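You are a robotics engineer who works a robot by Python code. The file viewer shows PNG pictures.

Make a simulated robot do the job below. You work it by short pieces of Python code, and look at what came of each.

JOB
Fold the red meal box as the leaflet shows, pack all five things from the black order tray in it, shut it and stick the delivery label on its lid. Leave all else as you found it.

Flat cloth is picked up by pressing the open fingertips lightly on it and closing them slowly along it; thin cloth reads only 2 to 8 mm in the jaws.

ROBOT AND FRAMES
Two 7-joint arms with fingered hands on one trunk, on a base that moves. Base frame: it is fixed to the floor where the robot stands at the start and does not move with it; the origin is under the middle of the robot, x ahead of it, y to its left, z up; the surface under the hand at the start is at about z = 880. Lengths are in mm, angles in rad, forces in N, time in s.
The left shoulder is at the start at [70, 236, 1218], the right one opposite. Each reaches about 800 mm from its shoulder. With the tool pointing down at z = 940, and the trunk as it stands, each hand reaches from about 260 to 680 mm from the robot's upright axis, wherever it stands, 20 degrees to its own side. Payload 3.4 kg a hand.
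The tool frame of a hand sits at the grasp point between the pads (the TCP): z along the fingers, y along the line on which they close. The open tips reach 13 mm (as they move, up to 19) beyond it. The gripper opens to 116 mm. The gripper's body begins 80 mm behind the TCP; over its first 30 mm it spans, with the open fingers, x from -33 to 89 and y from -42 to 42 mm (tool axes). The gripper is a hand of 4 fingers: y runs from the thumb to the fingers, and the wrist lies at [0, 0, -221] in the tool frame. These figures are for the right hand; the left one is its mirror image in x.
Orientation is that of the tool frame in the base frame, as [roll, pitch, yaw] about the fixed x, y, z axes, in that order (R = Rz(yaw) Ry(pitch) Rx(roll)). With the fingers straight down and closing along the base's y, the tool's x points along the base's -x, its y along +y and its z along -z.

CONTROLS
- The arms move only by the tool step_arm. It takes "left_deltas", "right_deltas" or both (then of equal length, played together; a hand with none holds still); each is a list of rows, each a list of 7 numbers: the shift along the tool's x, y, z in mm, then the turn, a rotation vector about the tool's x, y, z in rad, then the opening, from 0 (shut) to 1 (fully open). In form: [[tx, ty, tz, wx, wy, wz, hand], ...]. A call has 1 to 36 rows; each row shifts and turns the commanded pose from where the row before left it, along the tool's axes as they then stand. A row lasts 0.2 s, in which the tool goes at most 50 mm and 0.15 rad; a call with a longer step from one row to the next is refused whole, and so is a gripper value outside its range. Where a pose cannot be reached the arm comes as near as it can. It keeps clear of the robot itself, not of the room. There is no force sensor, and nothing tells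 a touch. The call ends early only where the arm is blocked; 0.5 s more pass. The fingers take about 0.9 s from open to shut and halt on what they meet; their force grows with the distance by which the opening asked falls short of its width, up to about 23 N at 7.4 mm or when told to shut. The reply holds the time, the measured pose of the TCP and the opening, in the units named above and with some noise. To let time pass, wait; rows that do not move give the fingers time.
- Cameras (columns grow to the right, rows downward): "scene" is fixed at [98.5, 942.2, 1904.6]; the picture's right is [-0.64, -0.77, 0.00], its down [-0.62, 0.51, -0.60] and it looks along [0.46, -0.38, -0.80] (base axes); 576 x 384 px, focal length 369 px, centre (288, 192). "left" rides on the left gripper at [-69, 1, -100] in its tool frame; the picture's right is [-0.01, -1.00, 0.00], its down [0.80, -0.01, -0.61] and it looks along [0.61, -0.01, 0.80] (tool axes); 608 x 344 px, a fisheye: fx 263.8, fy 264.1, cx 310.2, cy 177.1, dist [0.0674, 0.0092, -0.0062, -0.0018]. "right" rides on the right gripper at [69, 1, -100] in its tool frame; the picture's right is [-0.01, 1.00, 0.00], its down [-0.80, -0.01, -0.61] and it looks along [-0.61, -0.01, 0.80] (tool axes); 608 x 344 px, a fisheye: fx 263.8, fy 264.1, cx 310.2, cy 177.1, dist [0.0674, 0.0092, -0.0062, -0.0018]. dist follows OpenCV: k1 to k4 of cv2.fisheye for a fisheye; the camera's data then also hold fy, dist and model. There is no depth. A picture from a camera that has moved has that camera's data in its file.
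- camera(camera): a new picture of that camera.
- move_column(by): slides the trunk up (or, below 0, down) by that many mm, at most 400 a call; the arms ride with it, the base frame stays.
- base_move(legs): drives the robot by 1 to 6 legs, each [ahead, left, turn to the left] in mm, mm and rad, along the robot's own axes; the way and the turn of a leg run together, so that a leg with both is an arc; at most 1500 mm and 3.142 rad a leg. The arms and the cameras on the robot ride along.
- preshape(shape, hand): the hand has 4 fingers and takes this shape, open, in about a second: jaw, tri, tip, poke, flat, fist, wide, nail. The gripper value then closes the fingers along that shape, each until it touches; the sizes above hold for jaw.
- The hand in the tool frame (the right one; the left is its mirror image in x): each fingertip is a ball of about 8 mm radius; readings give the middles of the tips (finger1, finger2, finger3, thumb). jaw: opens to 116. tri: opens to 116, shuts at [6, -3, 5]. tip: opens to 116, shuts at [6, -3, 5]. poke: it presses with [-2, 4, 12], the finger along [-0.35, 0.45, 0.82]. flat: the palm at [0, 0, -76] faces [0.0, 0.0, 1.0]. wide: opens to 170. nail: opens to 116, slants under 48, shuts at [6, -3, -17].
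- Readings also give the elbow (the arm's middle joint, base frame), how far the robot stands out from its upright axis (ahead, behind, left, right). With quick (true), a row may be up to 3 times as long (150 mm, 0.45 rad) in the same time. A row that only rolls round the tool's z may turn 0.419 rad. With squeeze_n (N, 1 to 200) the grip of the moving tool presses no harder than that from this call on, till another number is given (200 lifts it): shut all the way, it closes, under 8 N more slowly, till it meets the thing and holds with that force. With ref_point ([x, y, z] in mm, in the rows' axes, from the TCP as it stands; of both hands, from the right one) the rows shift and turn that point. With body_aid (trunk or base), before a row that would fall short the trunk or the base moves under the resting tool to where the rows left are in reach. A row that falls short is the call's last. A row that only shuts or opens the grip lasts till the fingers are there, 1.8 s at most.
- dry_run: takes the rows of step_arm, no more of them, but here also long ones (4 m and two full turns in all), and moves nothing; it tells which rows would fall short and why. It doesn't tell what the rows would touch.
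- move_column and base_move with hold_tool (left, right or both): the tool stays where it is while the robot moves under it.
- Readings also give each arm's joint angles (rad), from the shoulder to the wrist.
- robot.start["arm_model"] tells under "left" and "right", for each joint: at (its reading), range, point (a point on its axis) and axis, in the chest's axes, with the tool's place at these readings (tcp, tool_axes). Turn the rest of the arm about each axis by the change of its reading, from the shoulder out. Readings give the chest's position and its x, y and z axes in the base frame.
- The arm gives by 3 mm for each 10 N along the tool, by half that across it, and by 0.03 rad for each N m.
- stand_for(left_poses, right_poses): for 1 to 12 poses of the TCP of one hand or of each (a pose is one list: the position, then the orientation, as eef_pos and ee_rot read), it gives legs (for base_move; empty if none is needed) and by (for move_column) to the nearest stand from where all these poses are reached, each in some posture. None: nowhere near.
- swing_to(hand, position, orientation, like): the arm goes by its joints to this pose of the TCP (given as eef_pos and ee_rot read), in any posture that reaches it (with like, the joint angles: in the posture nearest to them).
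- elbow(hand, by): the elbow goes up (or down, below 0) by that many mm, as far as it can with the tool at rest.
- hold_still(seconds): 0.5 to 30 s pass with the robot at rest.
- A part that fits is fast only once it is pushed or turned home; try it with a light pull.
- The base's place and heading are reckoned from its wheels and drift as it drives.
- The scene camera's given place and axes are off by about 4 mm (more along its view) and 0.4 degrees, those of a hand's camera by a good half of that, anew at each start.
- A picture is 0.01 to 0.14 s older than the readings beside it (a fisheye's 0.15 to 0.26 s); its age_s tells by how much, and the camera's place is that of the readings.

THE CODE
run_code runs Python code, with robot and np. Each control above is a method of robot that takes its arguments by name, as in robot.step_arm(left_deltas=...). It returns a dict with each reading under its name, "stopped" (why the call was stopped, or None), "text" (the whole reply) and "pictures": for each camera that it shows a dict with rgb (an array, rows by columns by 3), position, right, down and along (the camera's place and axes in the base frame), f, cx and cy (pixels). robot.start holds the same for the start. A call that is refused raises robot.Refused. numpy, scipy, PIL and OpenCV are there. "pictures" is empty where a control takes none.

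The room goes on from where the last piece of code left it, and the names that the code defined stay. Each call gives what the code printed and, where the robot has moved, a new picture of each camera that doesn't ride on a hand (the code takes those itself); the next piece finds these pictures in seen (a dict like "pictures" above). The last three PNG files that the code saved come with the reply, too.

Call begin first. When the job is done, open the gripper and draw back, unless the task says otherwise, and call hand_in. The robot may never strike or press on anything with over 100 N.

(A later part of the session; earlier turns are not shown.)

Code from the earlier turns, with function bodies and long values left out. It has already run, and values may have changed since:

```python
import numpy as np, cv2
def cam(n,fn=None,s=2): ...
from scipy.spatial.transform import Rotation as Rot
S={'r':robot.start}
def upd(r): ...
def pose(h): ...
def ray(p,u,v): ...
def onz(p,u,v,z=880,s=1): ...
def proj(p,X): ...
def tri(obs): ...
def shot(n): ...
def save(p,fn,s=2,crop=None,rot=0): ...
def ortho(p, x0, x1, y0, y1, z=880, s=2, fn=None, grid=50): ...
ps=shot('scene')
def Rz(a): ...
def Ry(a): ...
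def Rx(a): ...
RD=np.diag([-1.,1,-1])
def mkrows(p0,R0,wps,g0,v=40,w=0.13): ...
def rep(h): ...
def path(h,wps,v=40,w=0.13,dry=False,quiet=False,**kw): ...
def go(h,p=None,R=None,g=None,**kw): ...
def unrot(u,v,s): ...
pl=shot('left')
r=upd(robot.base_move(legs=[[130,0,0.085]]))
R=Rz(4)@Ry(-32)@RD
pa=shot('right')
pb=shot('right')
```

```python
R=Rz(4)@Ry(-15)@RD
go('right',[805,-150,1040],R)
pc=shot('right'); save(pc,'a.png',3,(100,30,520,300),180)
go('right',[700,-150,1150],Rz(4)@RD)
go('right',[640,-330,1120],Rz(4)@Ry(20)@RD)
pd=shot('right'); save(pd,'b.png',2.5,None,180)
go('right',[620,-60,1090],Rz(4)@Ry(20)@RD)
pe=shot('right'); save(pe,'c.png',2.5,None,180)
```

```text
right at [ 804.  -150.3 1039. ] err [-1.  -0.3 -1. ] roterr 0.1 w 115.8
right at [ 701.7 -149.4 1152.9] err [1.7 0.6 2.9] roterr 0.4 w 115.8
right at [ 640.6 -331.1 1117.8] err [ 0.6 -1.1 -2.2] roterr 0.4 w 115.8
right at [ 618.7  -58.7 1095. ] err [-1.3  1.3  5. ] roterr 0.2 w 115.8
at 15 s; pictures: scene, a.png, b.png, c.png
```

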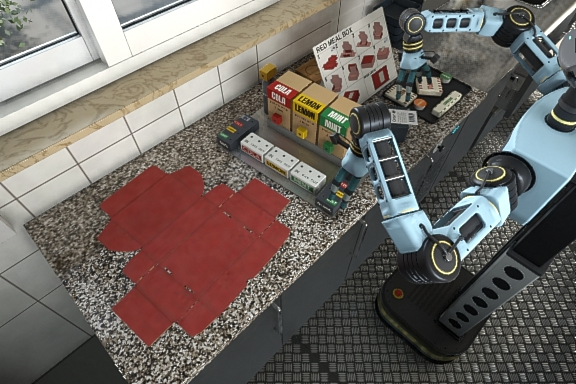

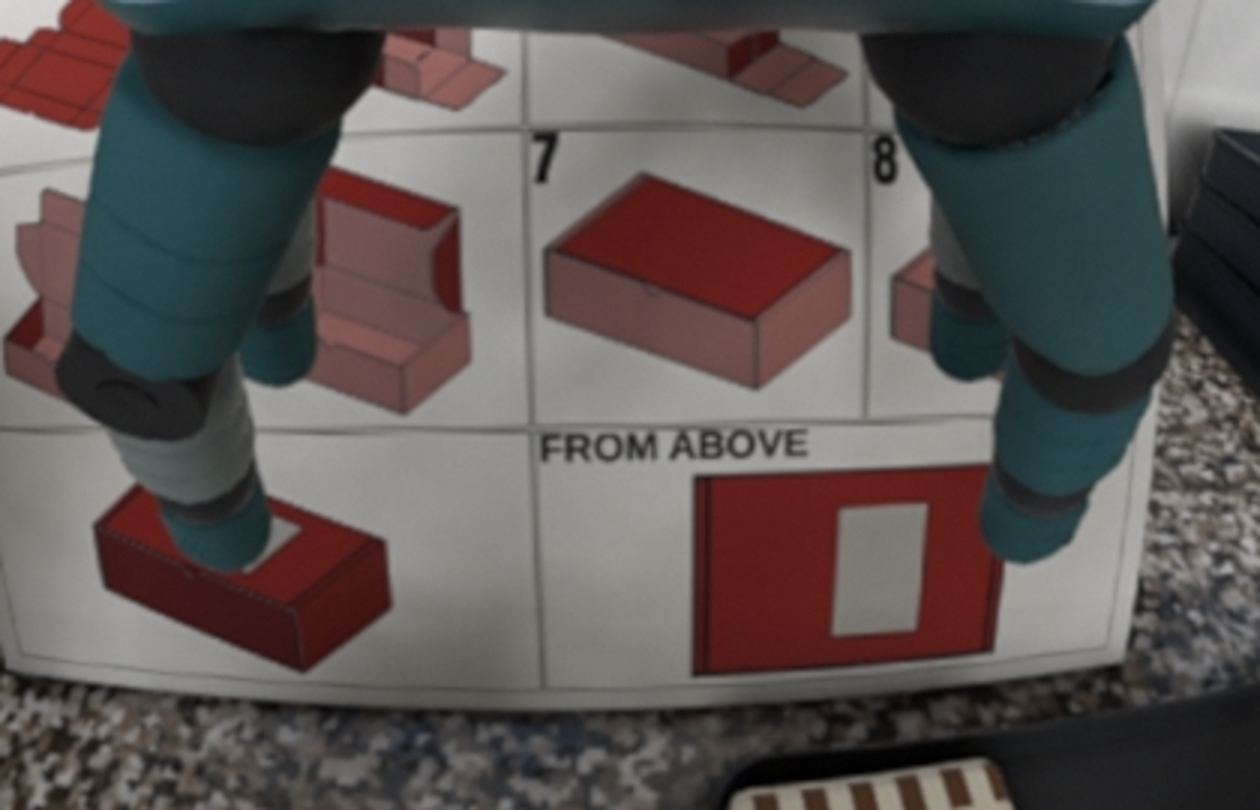

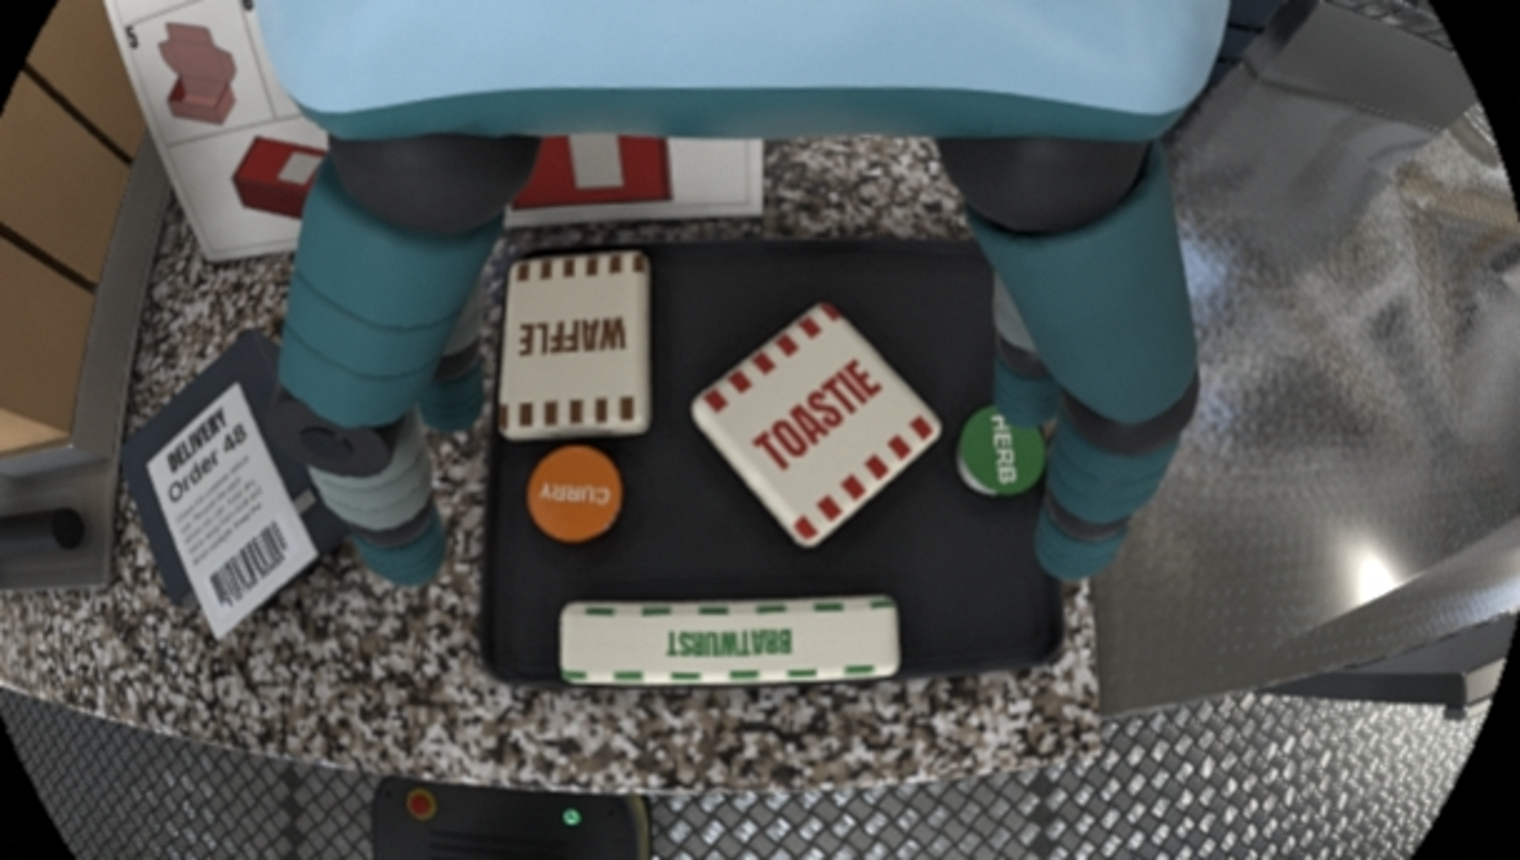

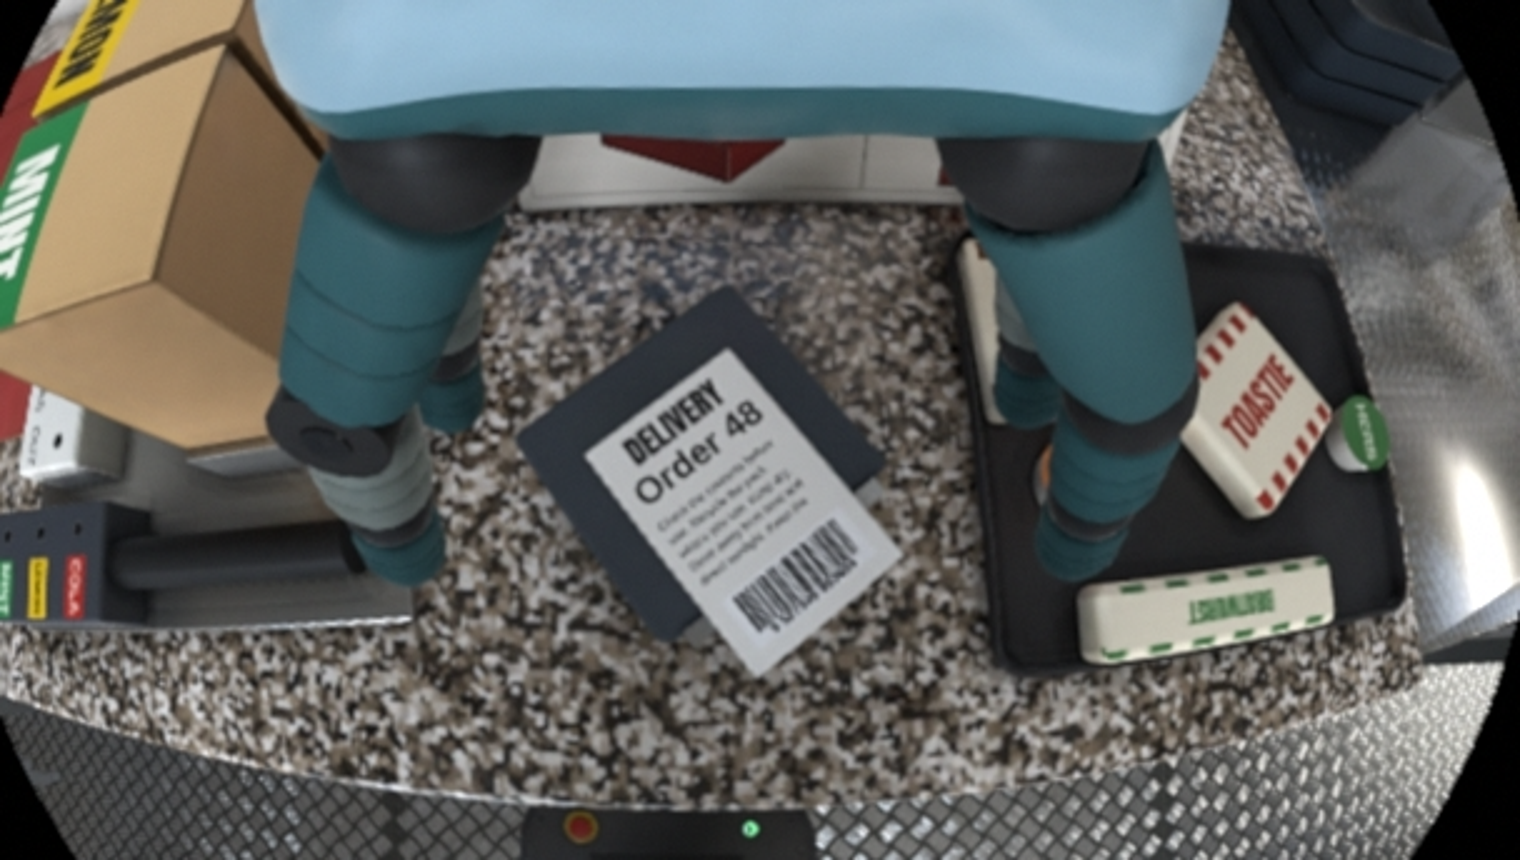

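```python
def T2(a,b,pa=pd,pb=pe,s=2.5): return tri([(pa,*unrot(*a,s)),(pb,*unrot(*b,s))])
print('label',T2((237,382),(728,348)),T2((147,463),(585,453)),T2((219,639),(759,677)),T2((318,551),(902,553)))
print('toast',T2((805,528),(1266,503)),T2((922,428),(1321,415)),T2((830,311),(1251,314)))
print('brat',T2((730,641),(1232,606)),T2((600,611),(1131,587)))
print('herb',T2((1003,450),(1368,432)))
ortho(pd,520,880,-560,-140,z=915,s=3,fn='a.png')
ortho(pe,520,820,-200,100,z=950,s=3,fn='b.png')
```

```text
label (array([701.2, -46.2, 948.4]), [0.2, 0.2]) (array([649.8,  10.4, 949.1]), [0.2, 0.2]) (array([564.6, -67.9, 946.9]), [0.2, 0.2]) (array([ 617.4, -123.4,  946.3]), [0.3, 0.3])
toast (array([ 655.2, -361.7,  895.5]), [1.0, 1.0]) (array([ 713.8, -424.7,  893.5]), [0.8, 0.8]) (array([ 776.3, -371.2,  900.7]), [1.8, 1.8])
brat (array([ 596. , -326.5,  898.5]), [0.3, 0.3]) (array([ 606.7, -259.6,  898.7]), [0.6, 0.6])
herb (array([ 704.9, -472.6,  891.9]), [0.2, 0.2])
at 15 s; pictures: a.png, b.png
```

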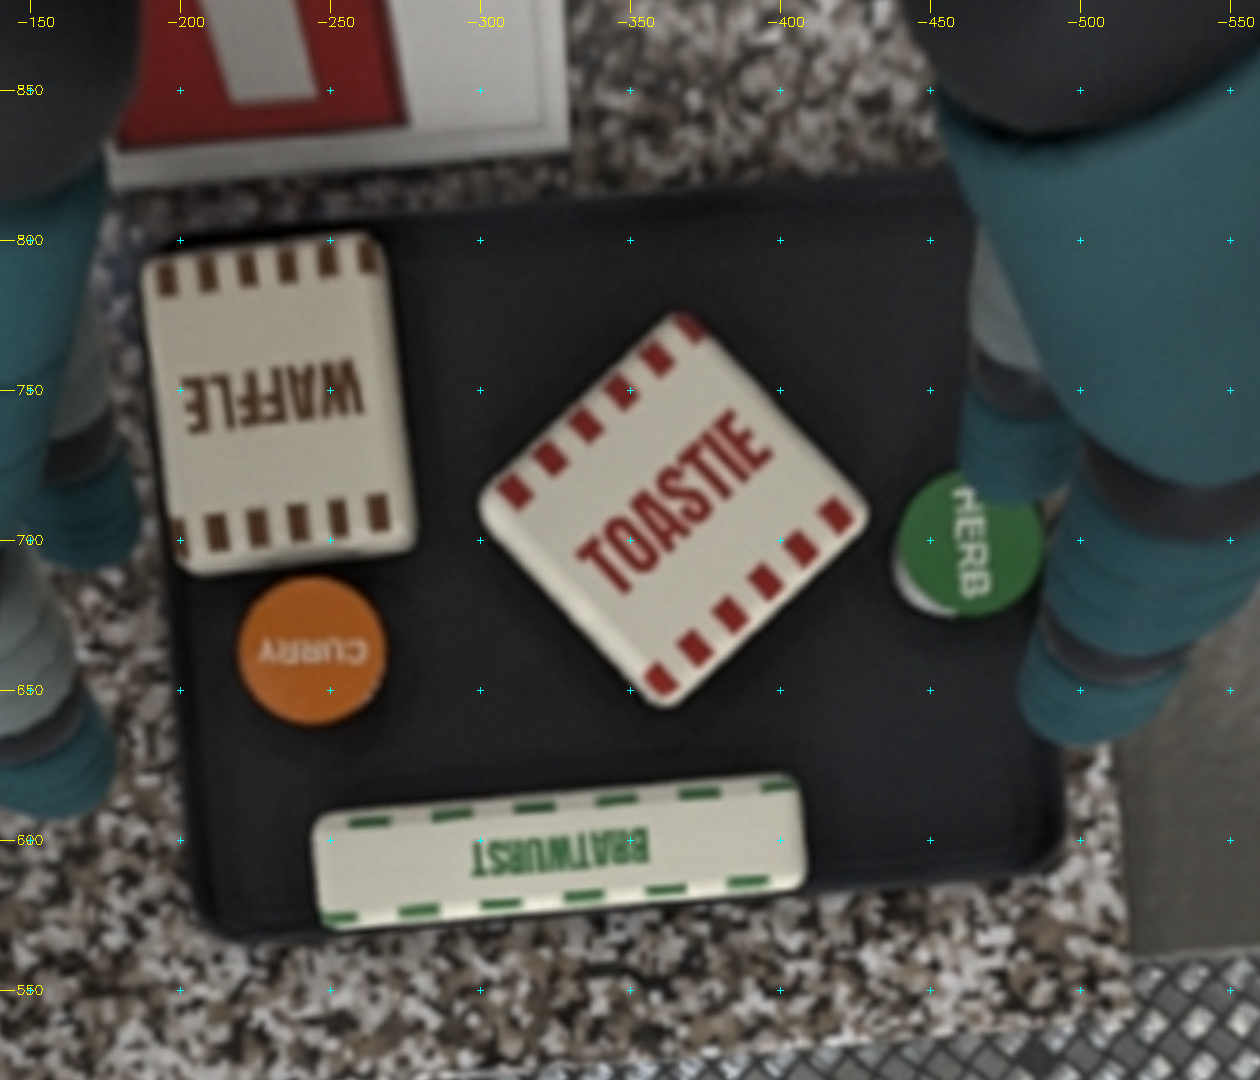

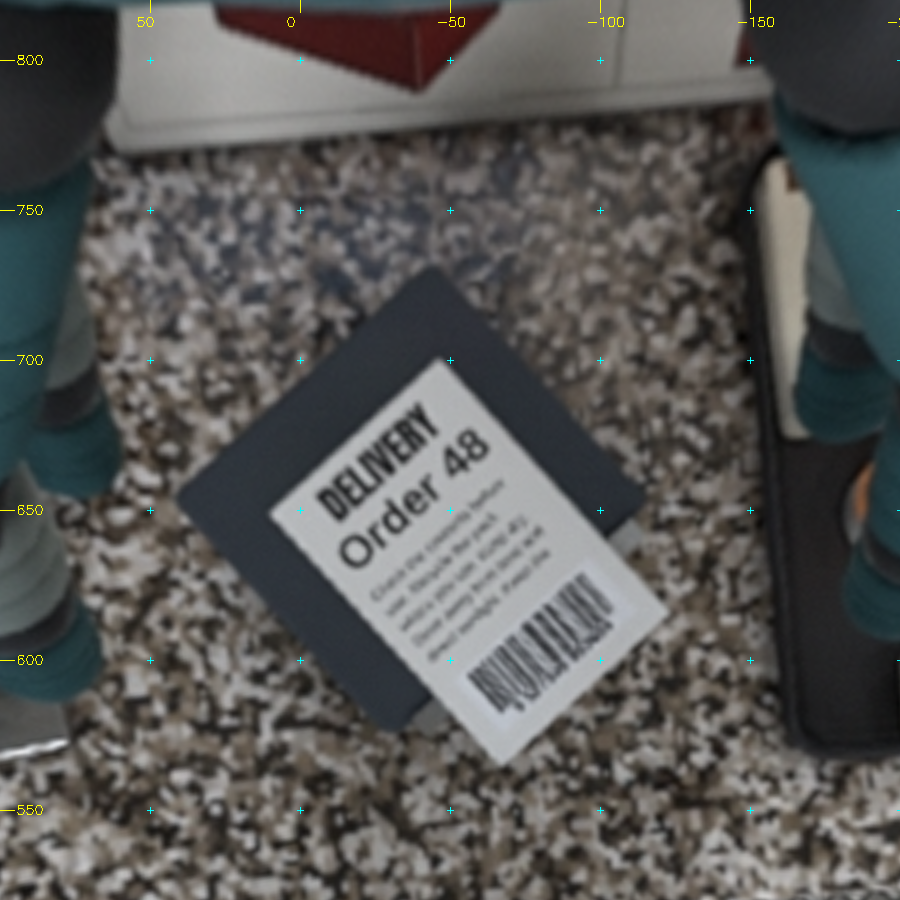

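```python
go('right',[520,-150,1230],Rz(5)@RD)
go('left',[430,330,1230],Rz(5)@RD)
print(S['r']['text'])
```

```text
right at [ 520.7 -150.6 1229.7] err [ 0.7 -0.6 -0.3] roterr 0.3 w 115.8
left at [ 430.   327.5 1233.7] err [ 0.  -2.5  3.7] roterr 0.2 w 115.8
time_s: 18.6
left_eef_pos: [430.0, 327.5, 1233.7]
left_ee_rot: [3.138, 0.0, -3.056]
left_width: 115.8
left_shape: jaw
left_fingertips: [[-18.8, 66.3, 5.1], [19.7, 66.2, 4.7], [18.5, -65.8, 5.1], [-18.8, -65.9, 4.7]]
left_joint angles: [0.147, 2.171, 0.438, 2.047, -0.761, 1.742, -0.93]
left_elbow: [162.5, 466.7, 1385.1]
right_eef_pos: [520.4, -151.1, 1229.8]
right_ee_rot: [-3.14, 0.001, -3.053]
right_width: 115.8
right_shape: jaw
right_fingertips: [[18.6, 66.5, 5.3], [-19.3, 66.1, 5.2], [-18.8, -66.4, 5.2], [19.5, -65.5, 5.3]]
right_joint angles: [2.339, 0.89, -1.691, 1.899, 2.19, -1.859, -0.503]
right_elbow: [380.4, -404.3, 1344.1]
left joints allow a turn about the tool's z of: [2.269, -4.189]
trunk travel left (down, up): [-724.0, 216.0]
robot x, y, heading: [133.4, 5.8, 0.087]
stands out: [420.0, 263.0, 533.0, 497.0]
chest position: [134.4, 7.5, 1217.5]
chest axes: [[0.9962, 0.0868, -0.0017], [-0.0868, 0.9962, -0.0003], [0.0017, 0.0005, 1.0]]
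at 19 s; pictures: scene
```

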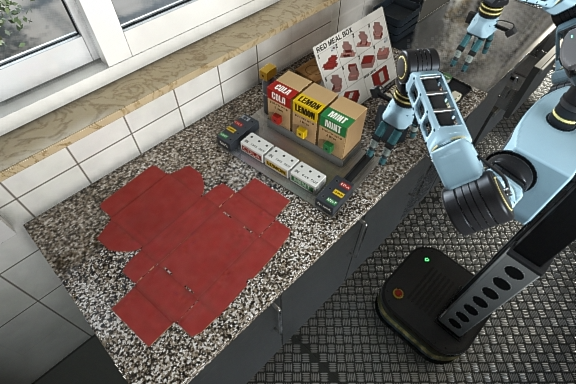

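```python
pl2=shot('left'); save(pl2,'a.png',2)
ortho(pl,-1000,600,-600,1900,z=0,s=.55,fn='b.png',grid=200)
```

```text
at 19 s; pictures: a.png, b.png
```

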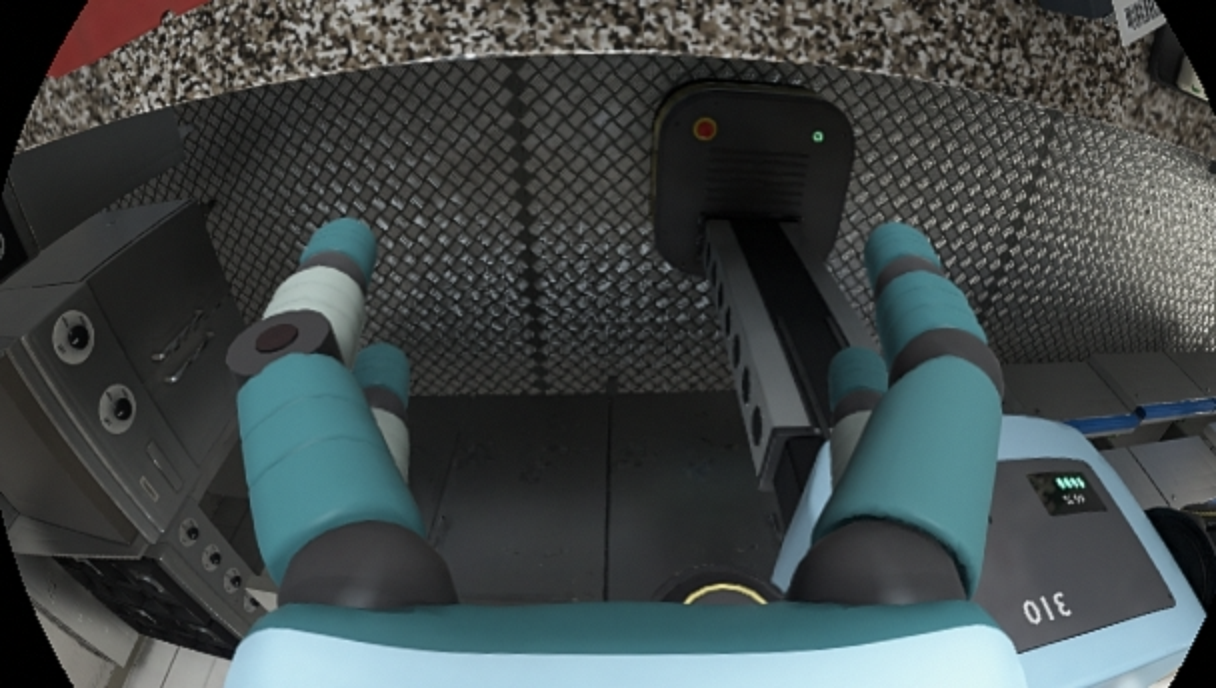

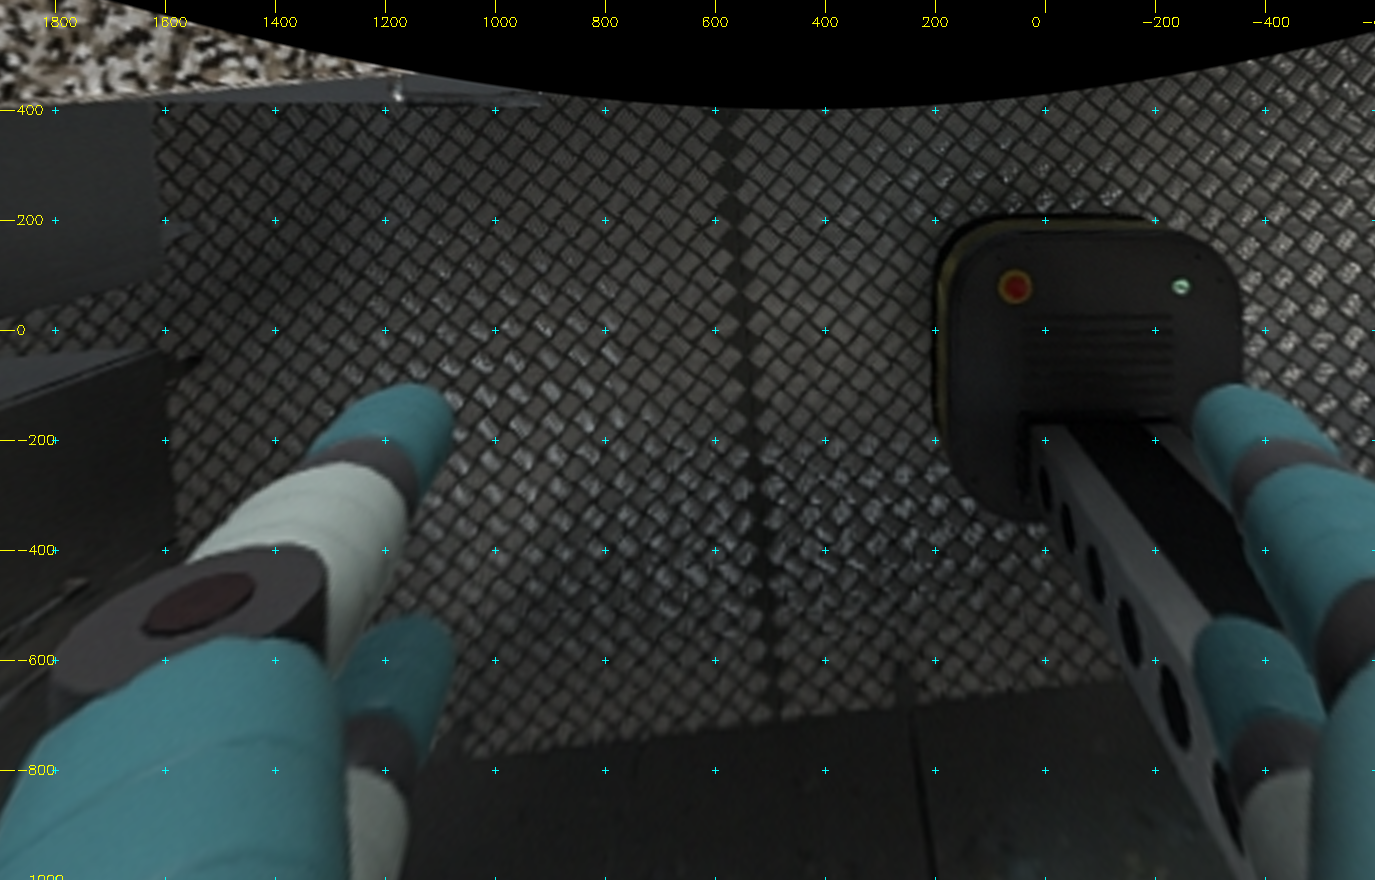

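```python
RL=Rz(180)@RD
path('left',[([470,260,1230],Rz(95)@RD),([470,260,1230],Rz(185)@RD)]); rep('left')
r=upd(robot.base_move(legs=[[0,720,0]])); print(r['stopped'],r['robot x, y, heading']); rep('right'); rep('left')
pl=shot('left'); save(pl,'a.png',2.5,None,180)
pr=shot('right'); save(pr,'b.png',2.5,None,180)
```

```text
left at [ 468.4  260.  1228.1] err [-1.6  0.  -1.9] roterr 0.2 w 115.8
left [ 468.4  260.  1228.1] x [1.0, 0.09, -0.0] y [0.09, -1.0, -0.0] z [-0.0, 0.0, -1.0] w 115.8 q [-0.1, 2.39, 0.63, 1.97, -0.66, 1.58, 2.29]
None [65.8, 748.1, 0.091]
right [ 457.1  587.6 1229.6] x [-1.0, -0.09, 0.0] y [-0.09, 1.0, -0.0] z [-0.0, -0.0, -1.0] w 115.8 q [2.34, 0.89, -1.69, 1.9, 2.19, -1.86, -0.5]
left [ 404.  1000.4 1227.6] x [1.0, 0.09, 0.0] y [0.09, -1.0, 0.0] z [0.0, -0.0, -1.0] w 115.8 q [-0.1, 2.38, 0.62, 1.98, -0.66, 1.58, 2.29]
at 29 s; pictures: scene, a.png, b.png
```

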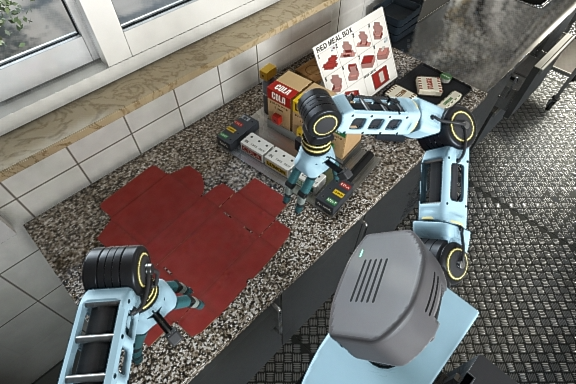

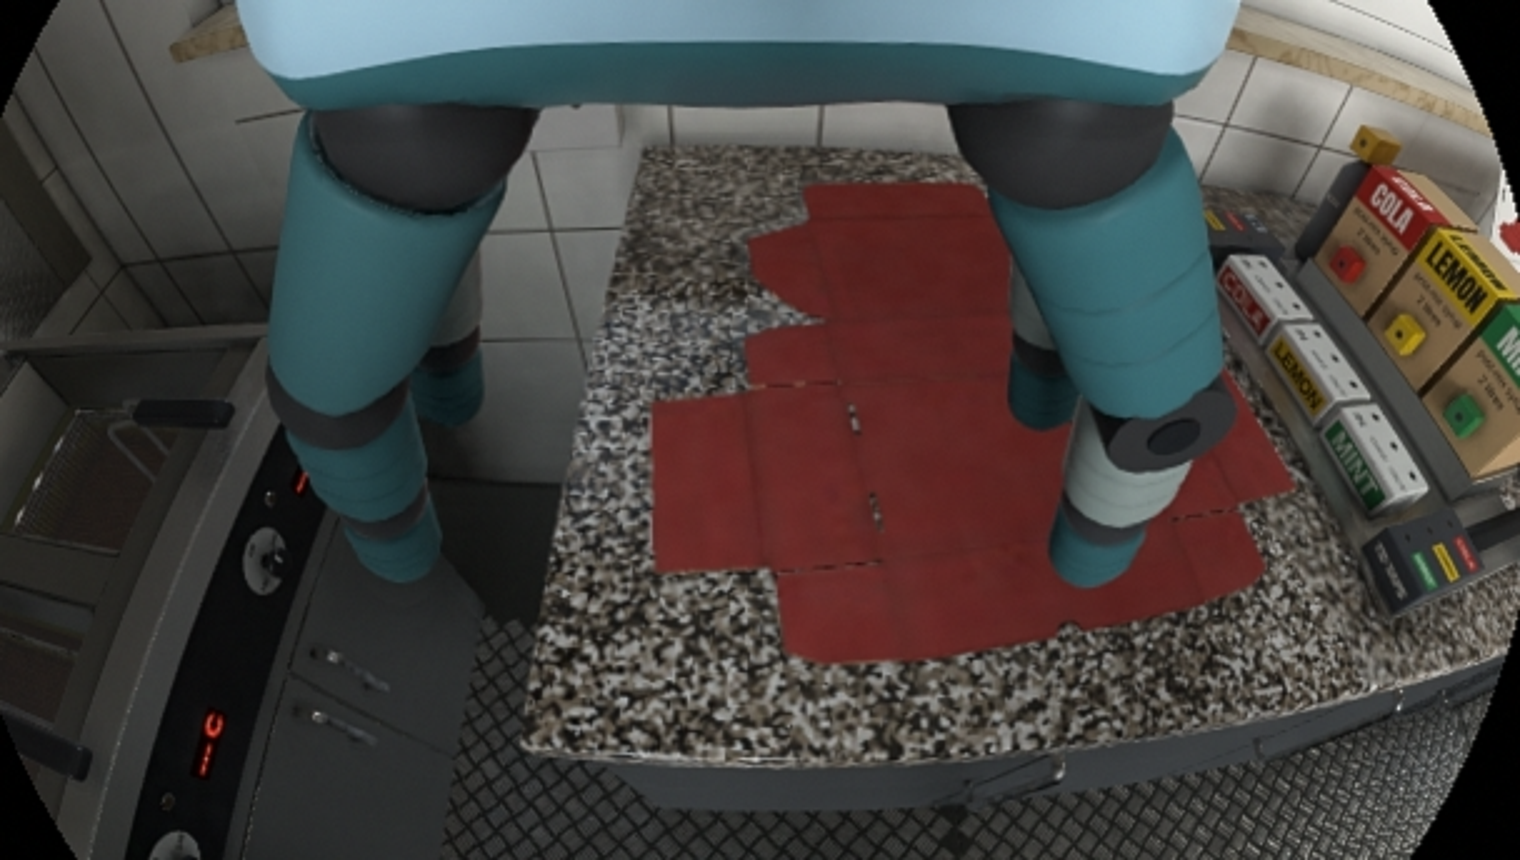

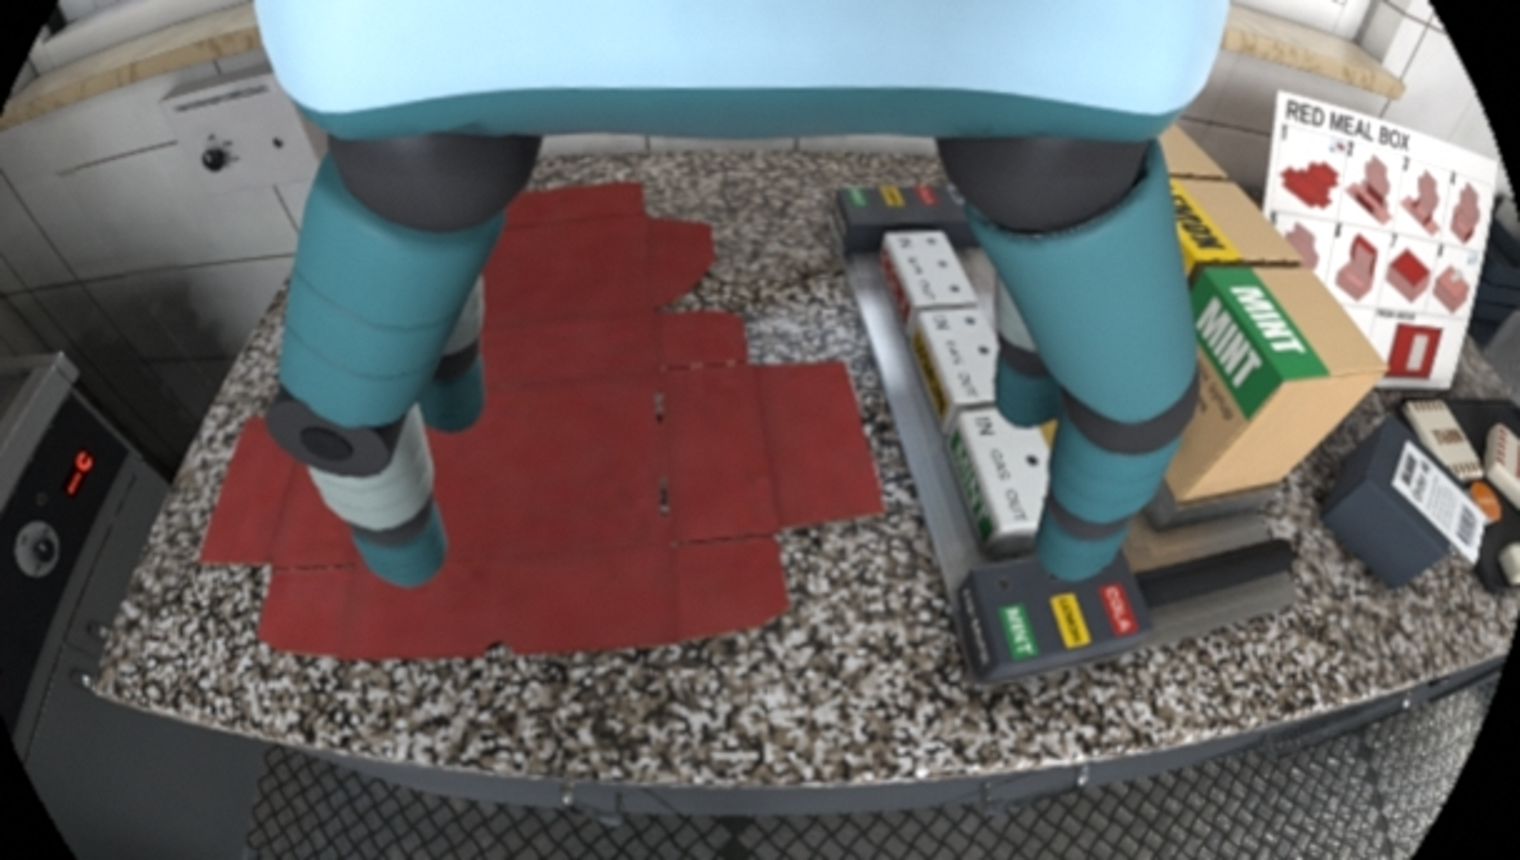

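```python
V=[]
def view(h,p,R):
    go(h,p,R,quiet=True); upd(robot.hold_still(seconds=.5)); q=shot(h); q['h']=h; q['pose']=pose(h); V.append(q); return q
Y0=5
a=view('right',[600,640,1090],Rz(Y0)@Ry(15)@RD)
b=view('left',[570,930,1090],Rz(Y0)@Ry(15)@RL)
ortho(a,420,1000,430,900,z=872,s=2.2,fn='a.png')
ortho(b,380,1000,700,1170,z=872,s=2.2,fn='b.png')
def ncc(A,B):
    A=cv2.cvtColor(A,cv2.COLOR_RGB2GRAY).astype(np.float32);B=cv2.cvtColor(B,cv2.COLOR_RGB2GRAY).astype(np.float32)
    (dx,dy),c=cv2.phaseCorrelate(A,B,cv2.createHanningWindow(A.shape[::-1],cv2.CV_32F)); return round(dx,1),round(dy,1),round(c,2)
for z in (860,865,870,875,880):
    print(z,ncc(ortho(a,430,500,560,700,z,1,grid=0),ortho(pr,430,500,560,700,z,1,grid=0)),ncc(ortho(a,425,490,700,860,z,1,grid=0),ortho(b,425,490,700,860,z,1,grid=0)))
```

```text
860 (-0.6, -7.0, 0.57) (14.5, 0.4, 0.84)
865 (0.0, -4.7, 0.52) (10.3, 1.5, 0.84)
870 (0.7, -2.7, 0.56) (5.6, 2.6, 0.84)
875 (1.1, -0.8, 0.57) (1.4, 3.5, 0.89)
880 (1.8, 1.9, 0.66) (-3.4, 4.6, 0.79)
at 33 s; pictures: scene, a.png, b.png
```

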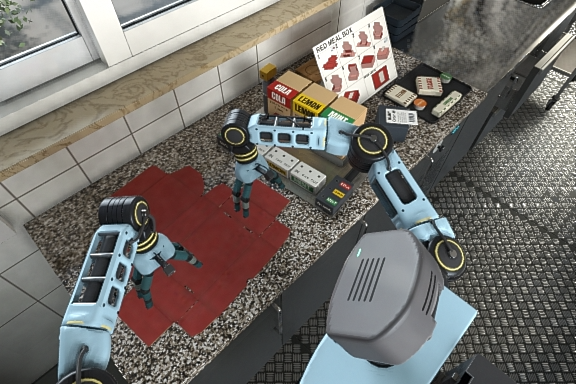

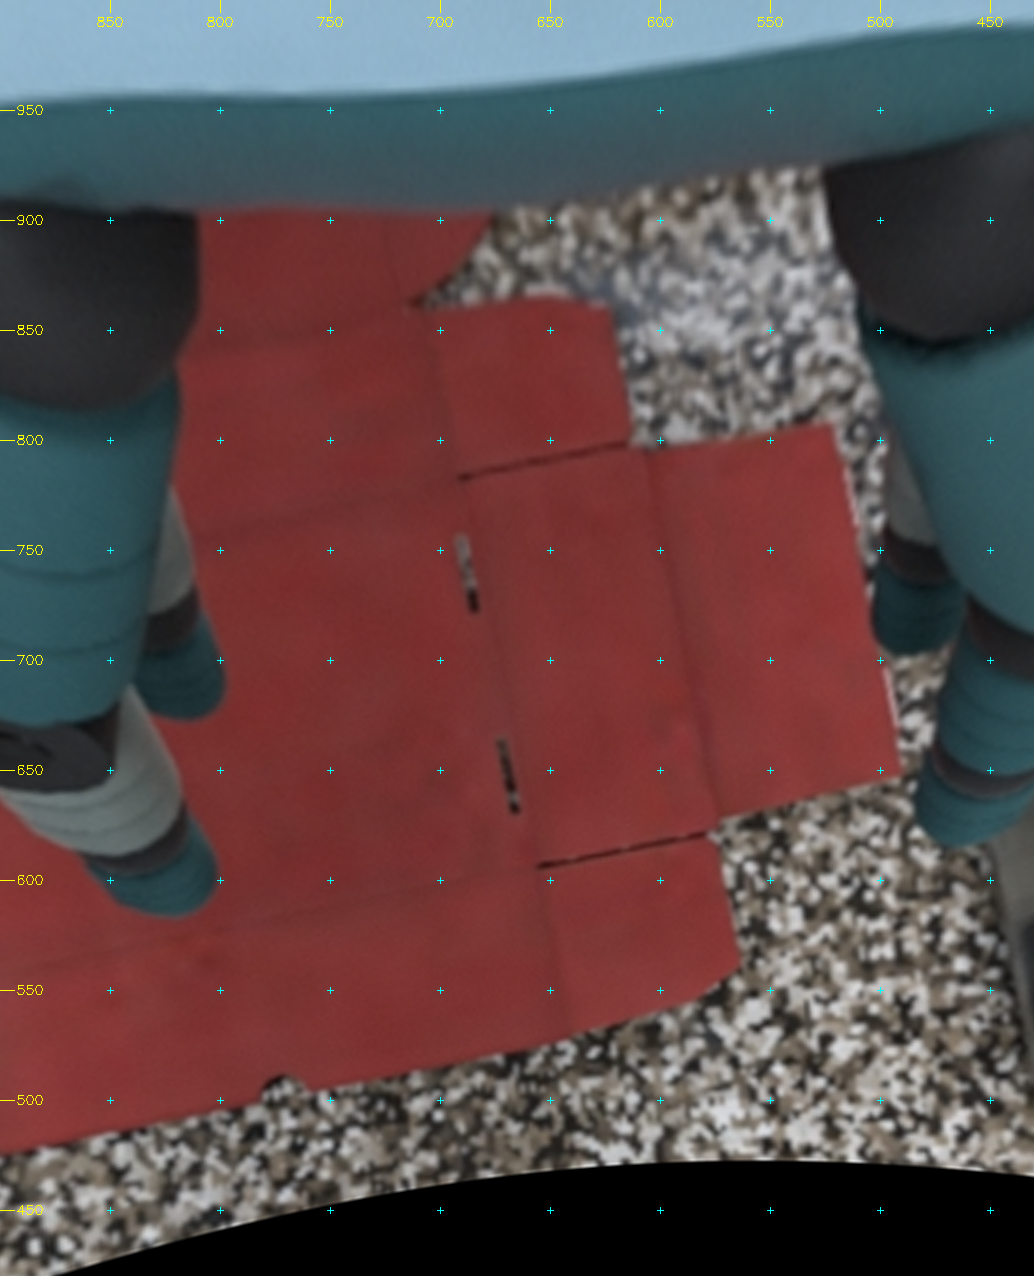

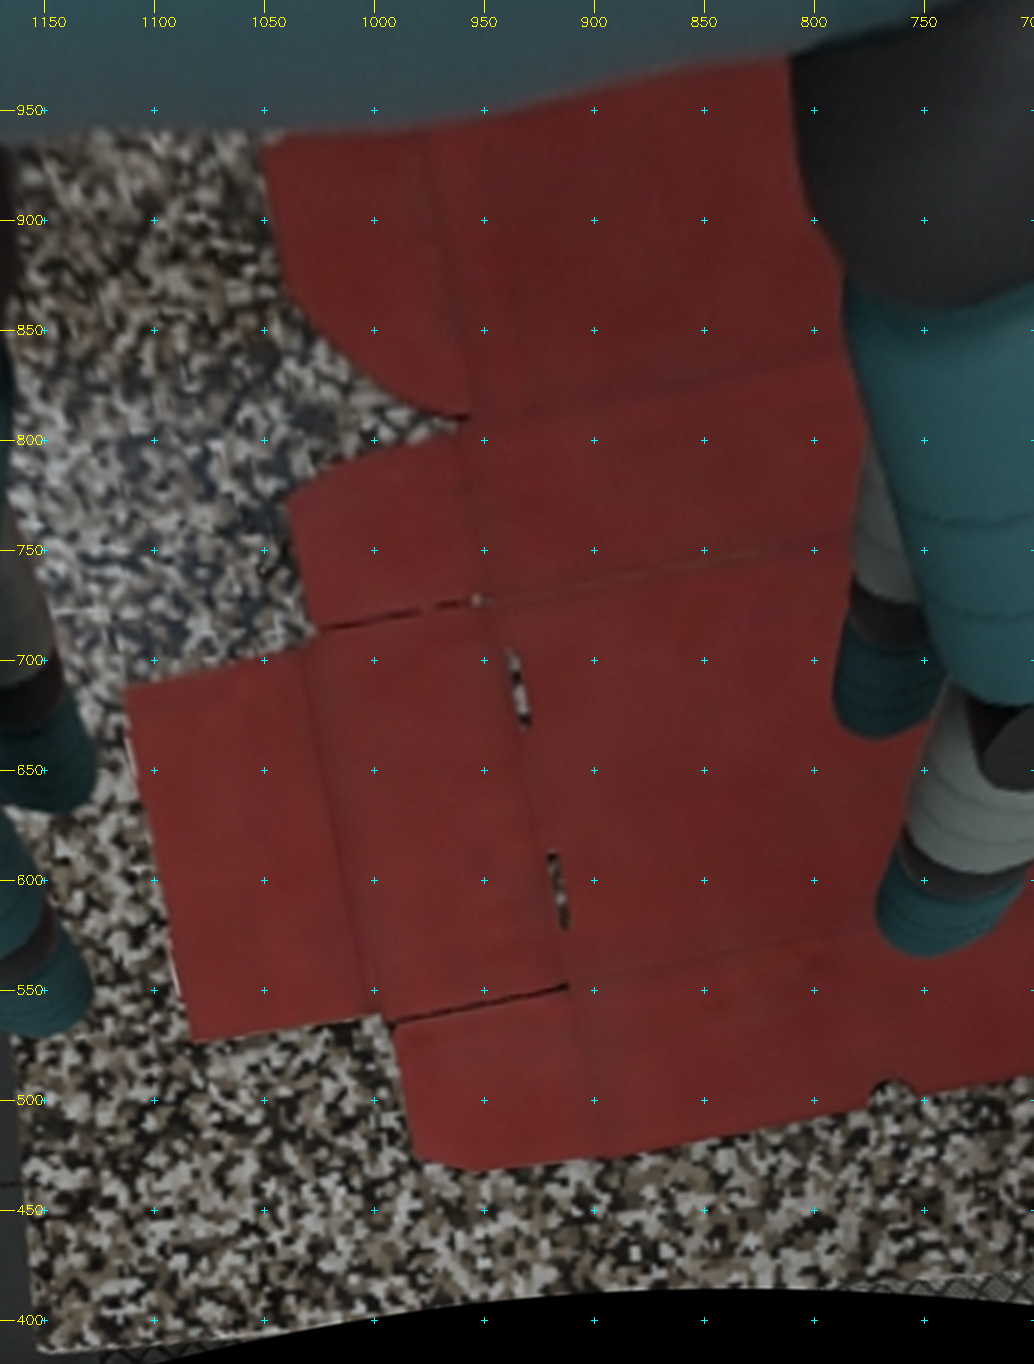

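```python
c=view('right',[520,640,990],Rz(Y0)@Ry(-10)@RD)
d=view('left',[490,930,990],Rz(Y0)@Ry(-10)@RL)
e=view('right',[500,640,930],Rz(Y0+15)@Ry(-40)@RD)
f=view('left',[480,950,930],Rz(Y0-15)@Ry(-40)@RL)
save(e,'a.png',2.5,None,180);save(f,'b.png',2.5,None,180)
```

```text
at 41 s; pictures: scene, a.png, b.png
```

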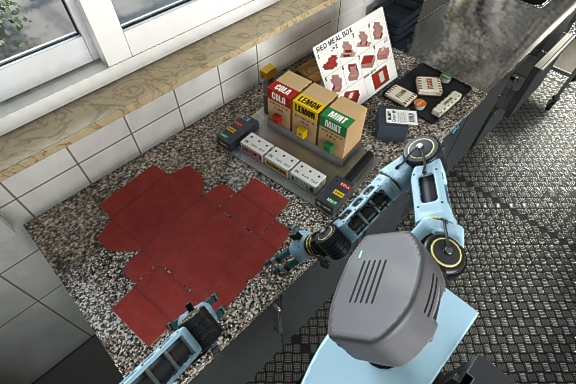

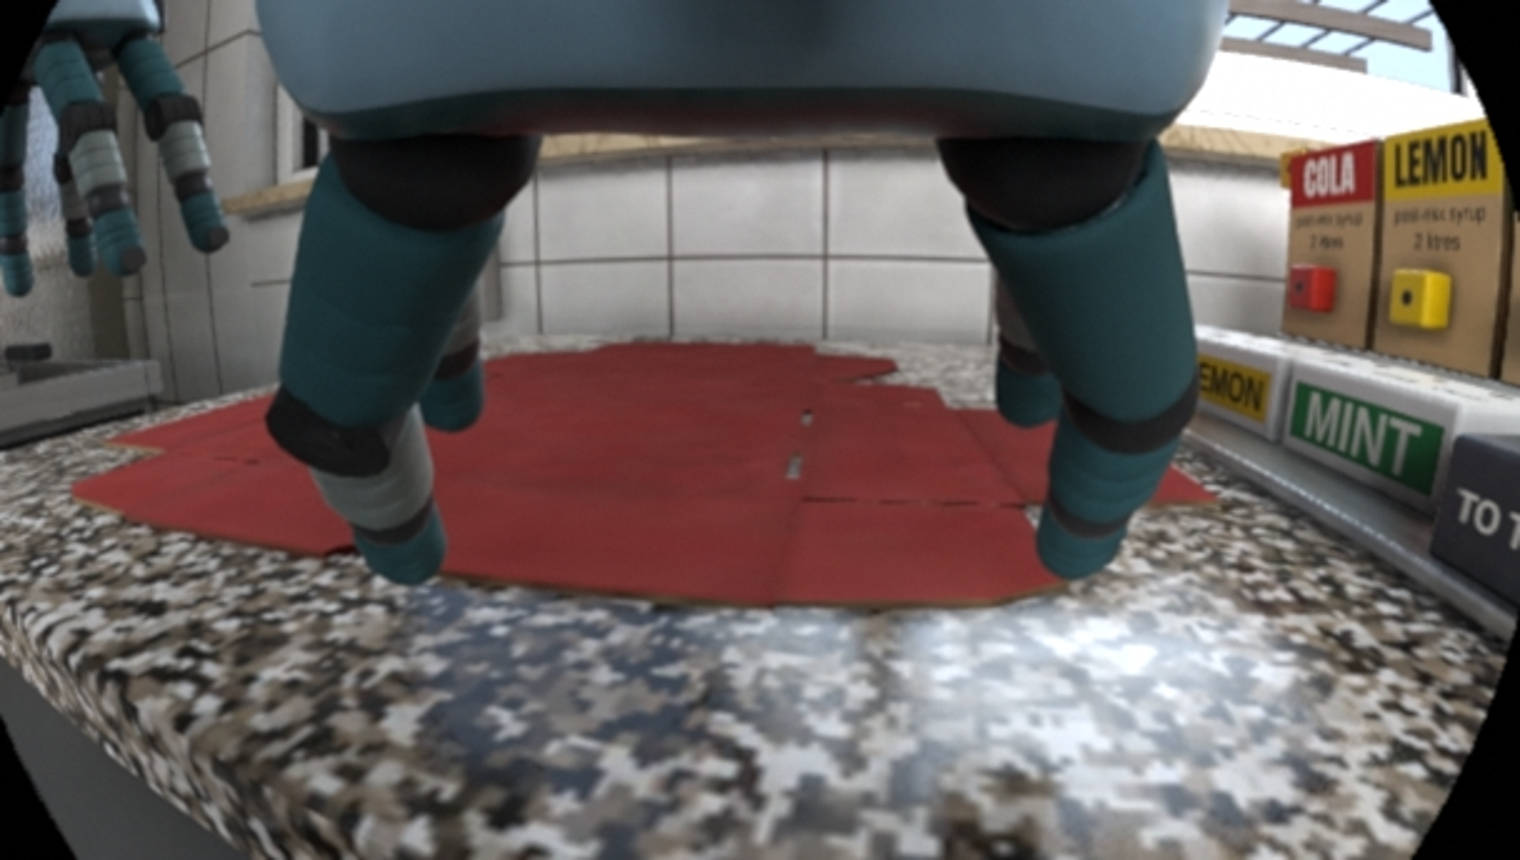

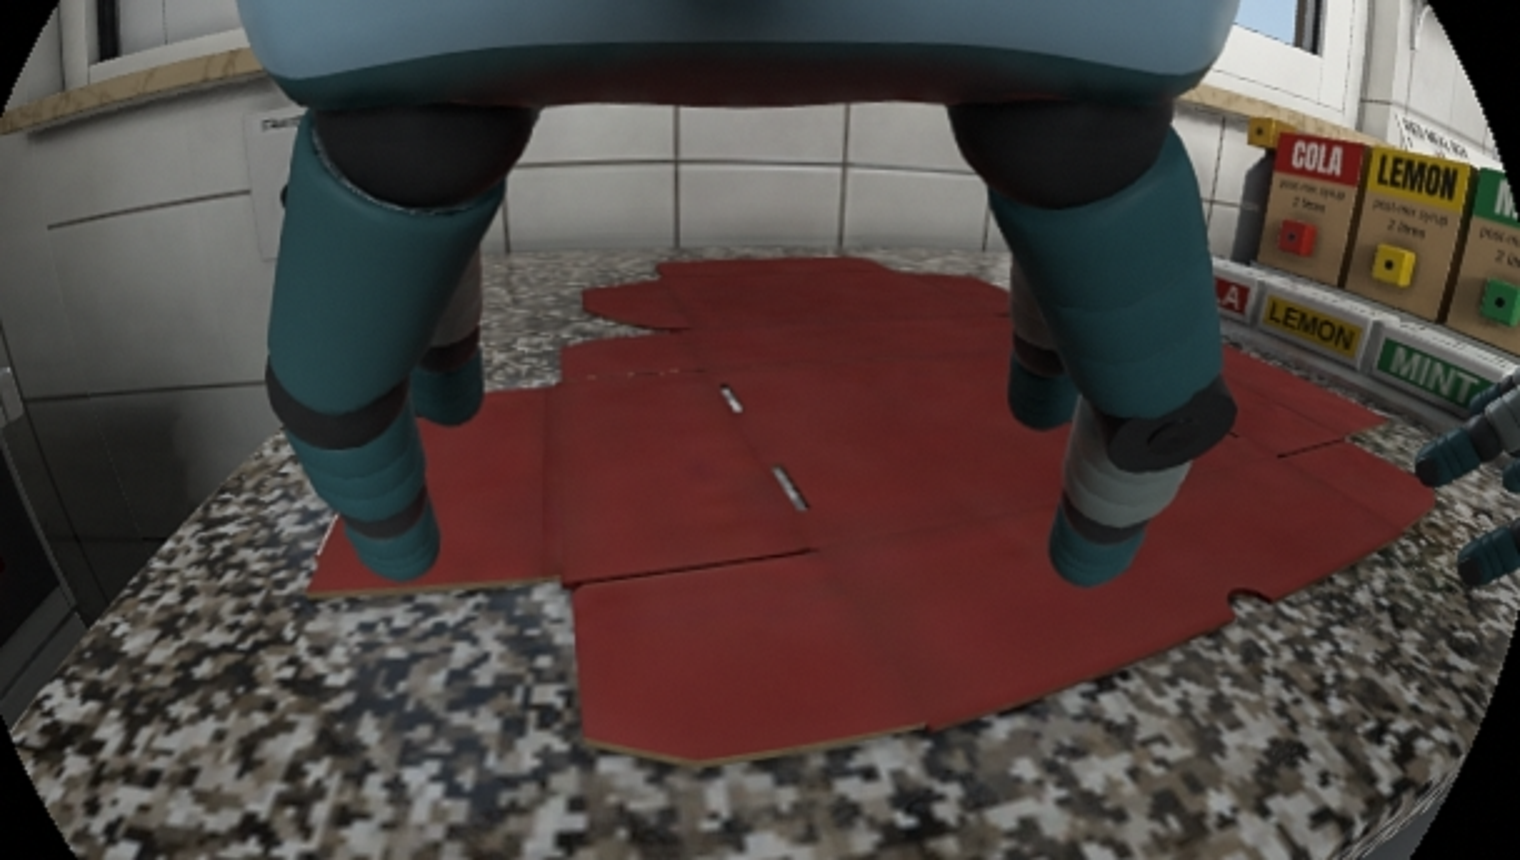

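```python
go('right',[480,620,1000],Rz(Y0)@RD,quiet=True); go('left',[480,960,1000],Rz(Y0)@RL,quiet=True)
view('right',[520,620,1000],Rz(Y0+70)@Ry(20)@RD)
view('left',[470,1020,1000],Rz(Y0+30)@Ry(25)@RL)
view('right',[500,600,1020],Rz(Y0-20)@Ry(25)@RD)
view('left',[480,940,1020],Rz(Y0-70)@Ry(20)@RL)
go('right',[500,560,1100],Rz(Y0)@RD,quiet=True);go('left',[480,1000,1100],Rz(Y0)@RL,quiet=True)
from scipy.optimize import least_squares
def handmask(h):
    st=np.stack([v['rgb'] for v in V if v['h']==h]).astype(int)
    m=np.ones((344,608),np.uint8)*255
    m[280:]=0
    for poly in ([(160,100),(195,105),(215,170),(215,260),(235,290),(115,290),(115,180)],[(415,105),(455,100),(505,165),(490,290),(385,290),(400,170)]):
        cv2.fillPoly(m,[np.array(poly)],0)
    yy,xx=np.mgrid[:344,:608]; m[np.hypot(xx-310,yy-177)>285]=0
    return m
def feats(p):
    x0,x1,y0,y1,s=380,820,450,1150,1.5
    im=ortho(p,x0,x1,y0,y1,877,s,grid=0)
    q=dict(p); q['rgb']=np.dstack([handmask(p['h'])]*3); mk=ortho(q,x0,x1,y0,y1,877,s,grid=0)[...,0]>250
    X,Y=np.meshgrid(np.arange(x1,x0,-1/s),np.arange(y1,y0,-1/s),indexing='ij')
    red=(im[...,0].astype(int)-im[...,1])>40
    red=cv2.morphologyEx(red.astype(np.uint8),cv2.MORPH_OPEN,np.ones((7,7)))>0
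    mk&=~red&(X>394+(1032-Y)*.09+6)&(Y>480)&(np.linalg.norm(np.stack([X,Y,X*0+877],-1)-p['position'],axis=-1)<420)
    return cv2.cvtColor(im,cv2.COLOR_RGB2GRAY).astype(np.float32),mk,X,Y
F=[feats(v) for v in V]; M=[]
for i in range(len(V)):
  for j in range(i+1,len(V)):
    A,ma,X,Y=F[i];B,mb,_,_=F[j]; m=cv2.erode((ma&mb).astype(np.uint8),np.ones((37,37)))
    for r_ in range(40,A.shape[0]-40,16):
      for c_ in range(40,A.shape[1]-40,24):
        if m[r_,c_]:
            res=cv2.matchTemplate(B[r_-32:r_+33,c_-32:c_+33],A[r_-18:r_+19,c_-18:c_+19],cv2.TM_CCOEFF_NORMED)
            _,mx,_,(u,v)=cv2.minMaxLoc(res)
            if mx>.75 and 0<u<28 and 0<v<28:
                du=.5*(res[v,u-1]-res[v,u+1])/(res[v,u-1]-2*res[v,u]+res[v,u+1]);dv=.5*(res[v-1,u]-res[v+1,u])/(res[v-1,u]-2*res[v,u]+res[v+1,u])
                Pa=np.array([X[r_,c_],Y[r_,c_],877]);Pb=Pa-np.array([(v+dv-14)/1.5,(u+du-14)/1.5,0])
                M.append((i,j,Pa,Pb))
print(len(M))
I=np.array([m[0] for m in M]);J=np.array([m[1] for m in M]);PA=np.array([m[2] for m in M]);PB=np.array([m[3] for m in M])
C=np.array([v['position'] for v in V]);RC=np.array([np.stack([v['right'],v['down'],v['along']],1) for v in V]);H=np.array([v['h']=='left' for v in V]).astype(int)
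def hit(idx,P,x):
    d=np.einsum('nji,nj->ni',RC[idx],P-C[idx]); o=x[:12].reshape(2,6)[H[idx]]; pv=x[13:].reshape(-1,6)[idx]
    d=Rot.from_rotvec((o[:,3:]+pv[:,3:])/1000).apply(d); d=np.einsum('nij,nj->ni',RC[idx],d); c=C[idx]+np.einsum('nij,nj->ni',RC[idx],o[:,:3]+pv[:,:3])
    return c+d*((877+x[12]-c[:,2])/d[:,2])[:,None]
def res(x): return np.r_[((hit(I,PA,x)-hit(J,PB,x))[:,:2]/1.0).ravel(),x[:12]/np.tile([2.5,2.5,2.5,5,5,5],2),x[13:]/np.tile([.4,.4,.4,1.2,1.2,1.2],len(V))]
x0=np.zeros(13+6*len(V)); sol=least_squares(res,x0,loss='soft_l1'); print(sol.x[:13]); print(np.std(res(x0)[:2*len(M)]),np.std(res(sol.x)[:2*len(M)])); print(sol.x[13:].reshape(-1,6))
```

```text
1749
[ 0.7  1.5 -5.1  2.3 -2.9  2.3  0.7  0.3 -2.  -5.8 -1.3  0.2  3. ]
2.387163968624038 0.06629426095849626
[[-0.1 -0.2 -0.1  0.8  0.3 -0.2]
 [-0.2  0.2  0.1 -0.9 -0.3 -0.5]
 [ 0.4 -0.5  0.   0.4 -0.  -0.3]
 [ 0.4 -0.2  0.7 -0.2 -0.1  0.9]
 [-0.4  0.2  0.1 -0.6 -0.9 -0.1]
 [-0.2  0.1 -0.7 -0.3  0.1 -1.8]
 [-0.2  0.  -0.3  0.2 -0.5  0. ]
 [ 0.4 -0.1  0.1  0.7  0.2  0.4]
 [ 0.3  0.6  0.2 -0.6  0.9  0.9]
 [-0.3  0.1 -0.4  0.4 -0.   0.4]]
at 60 s; pictures: scene
```

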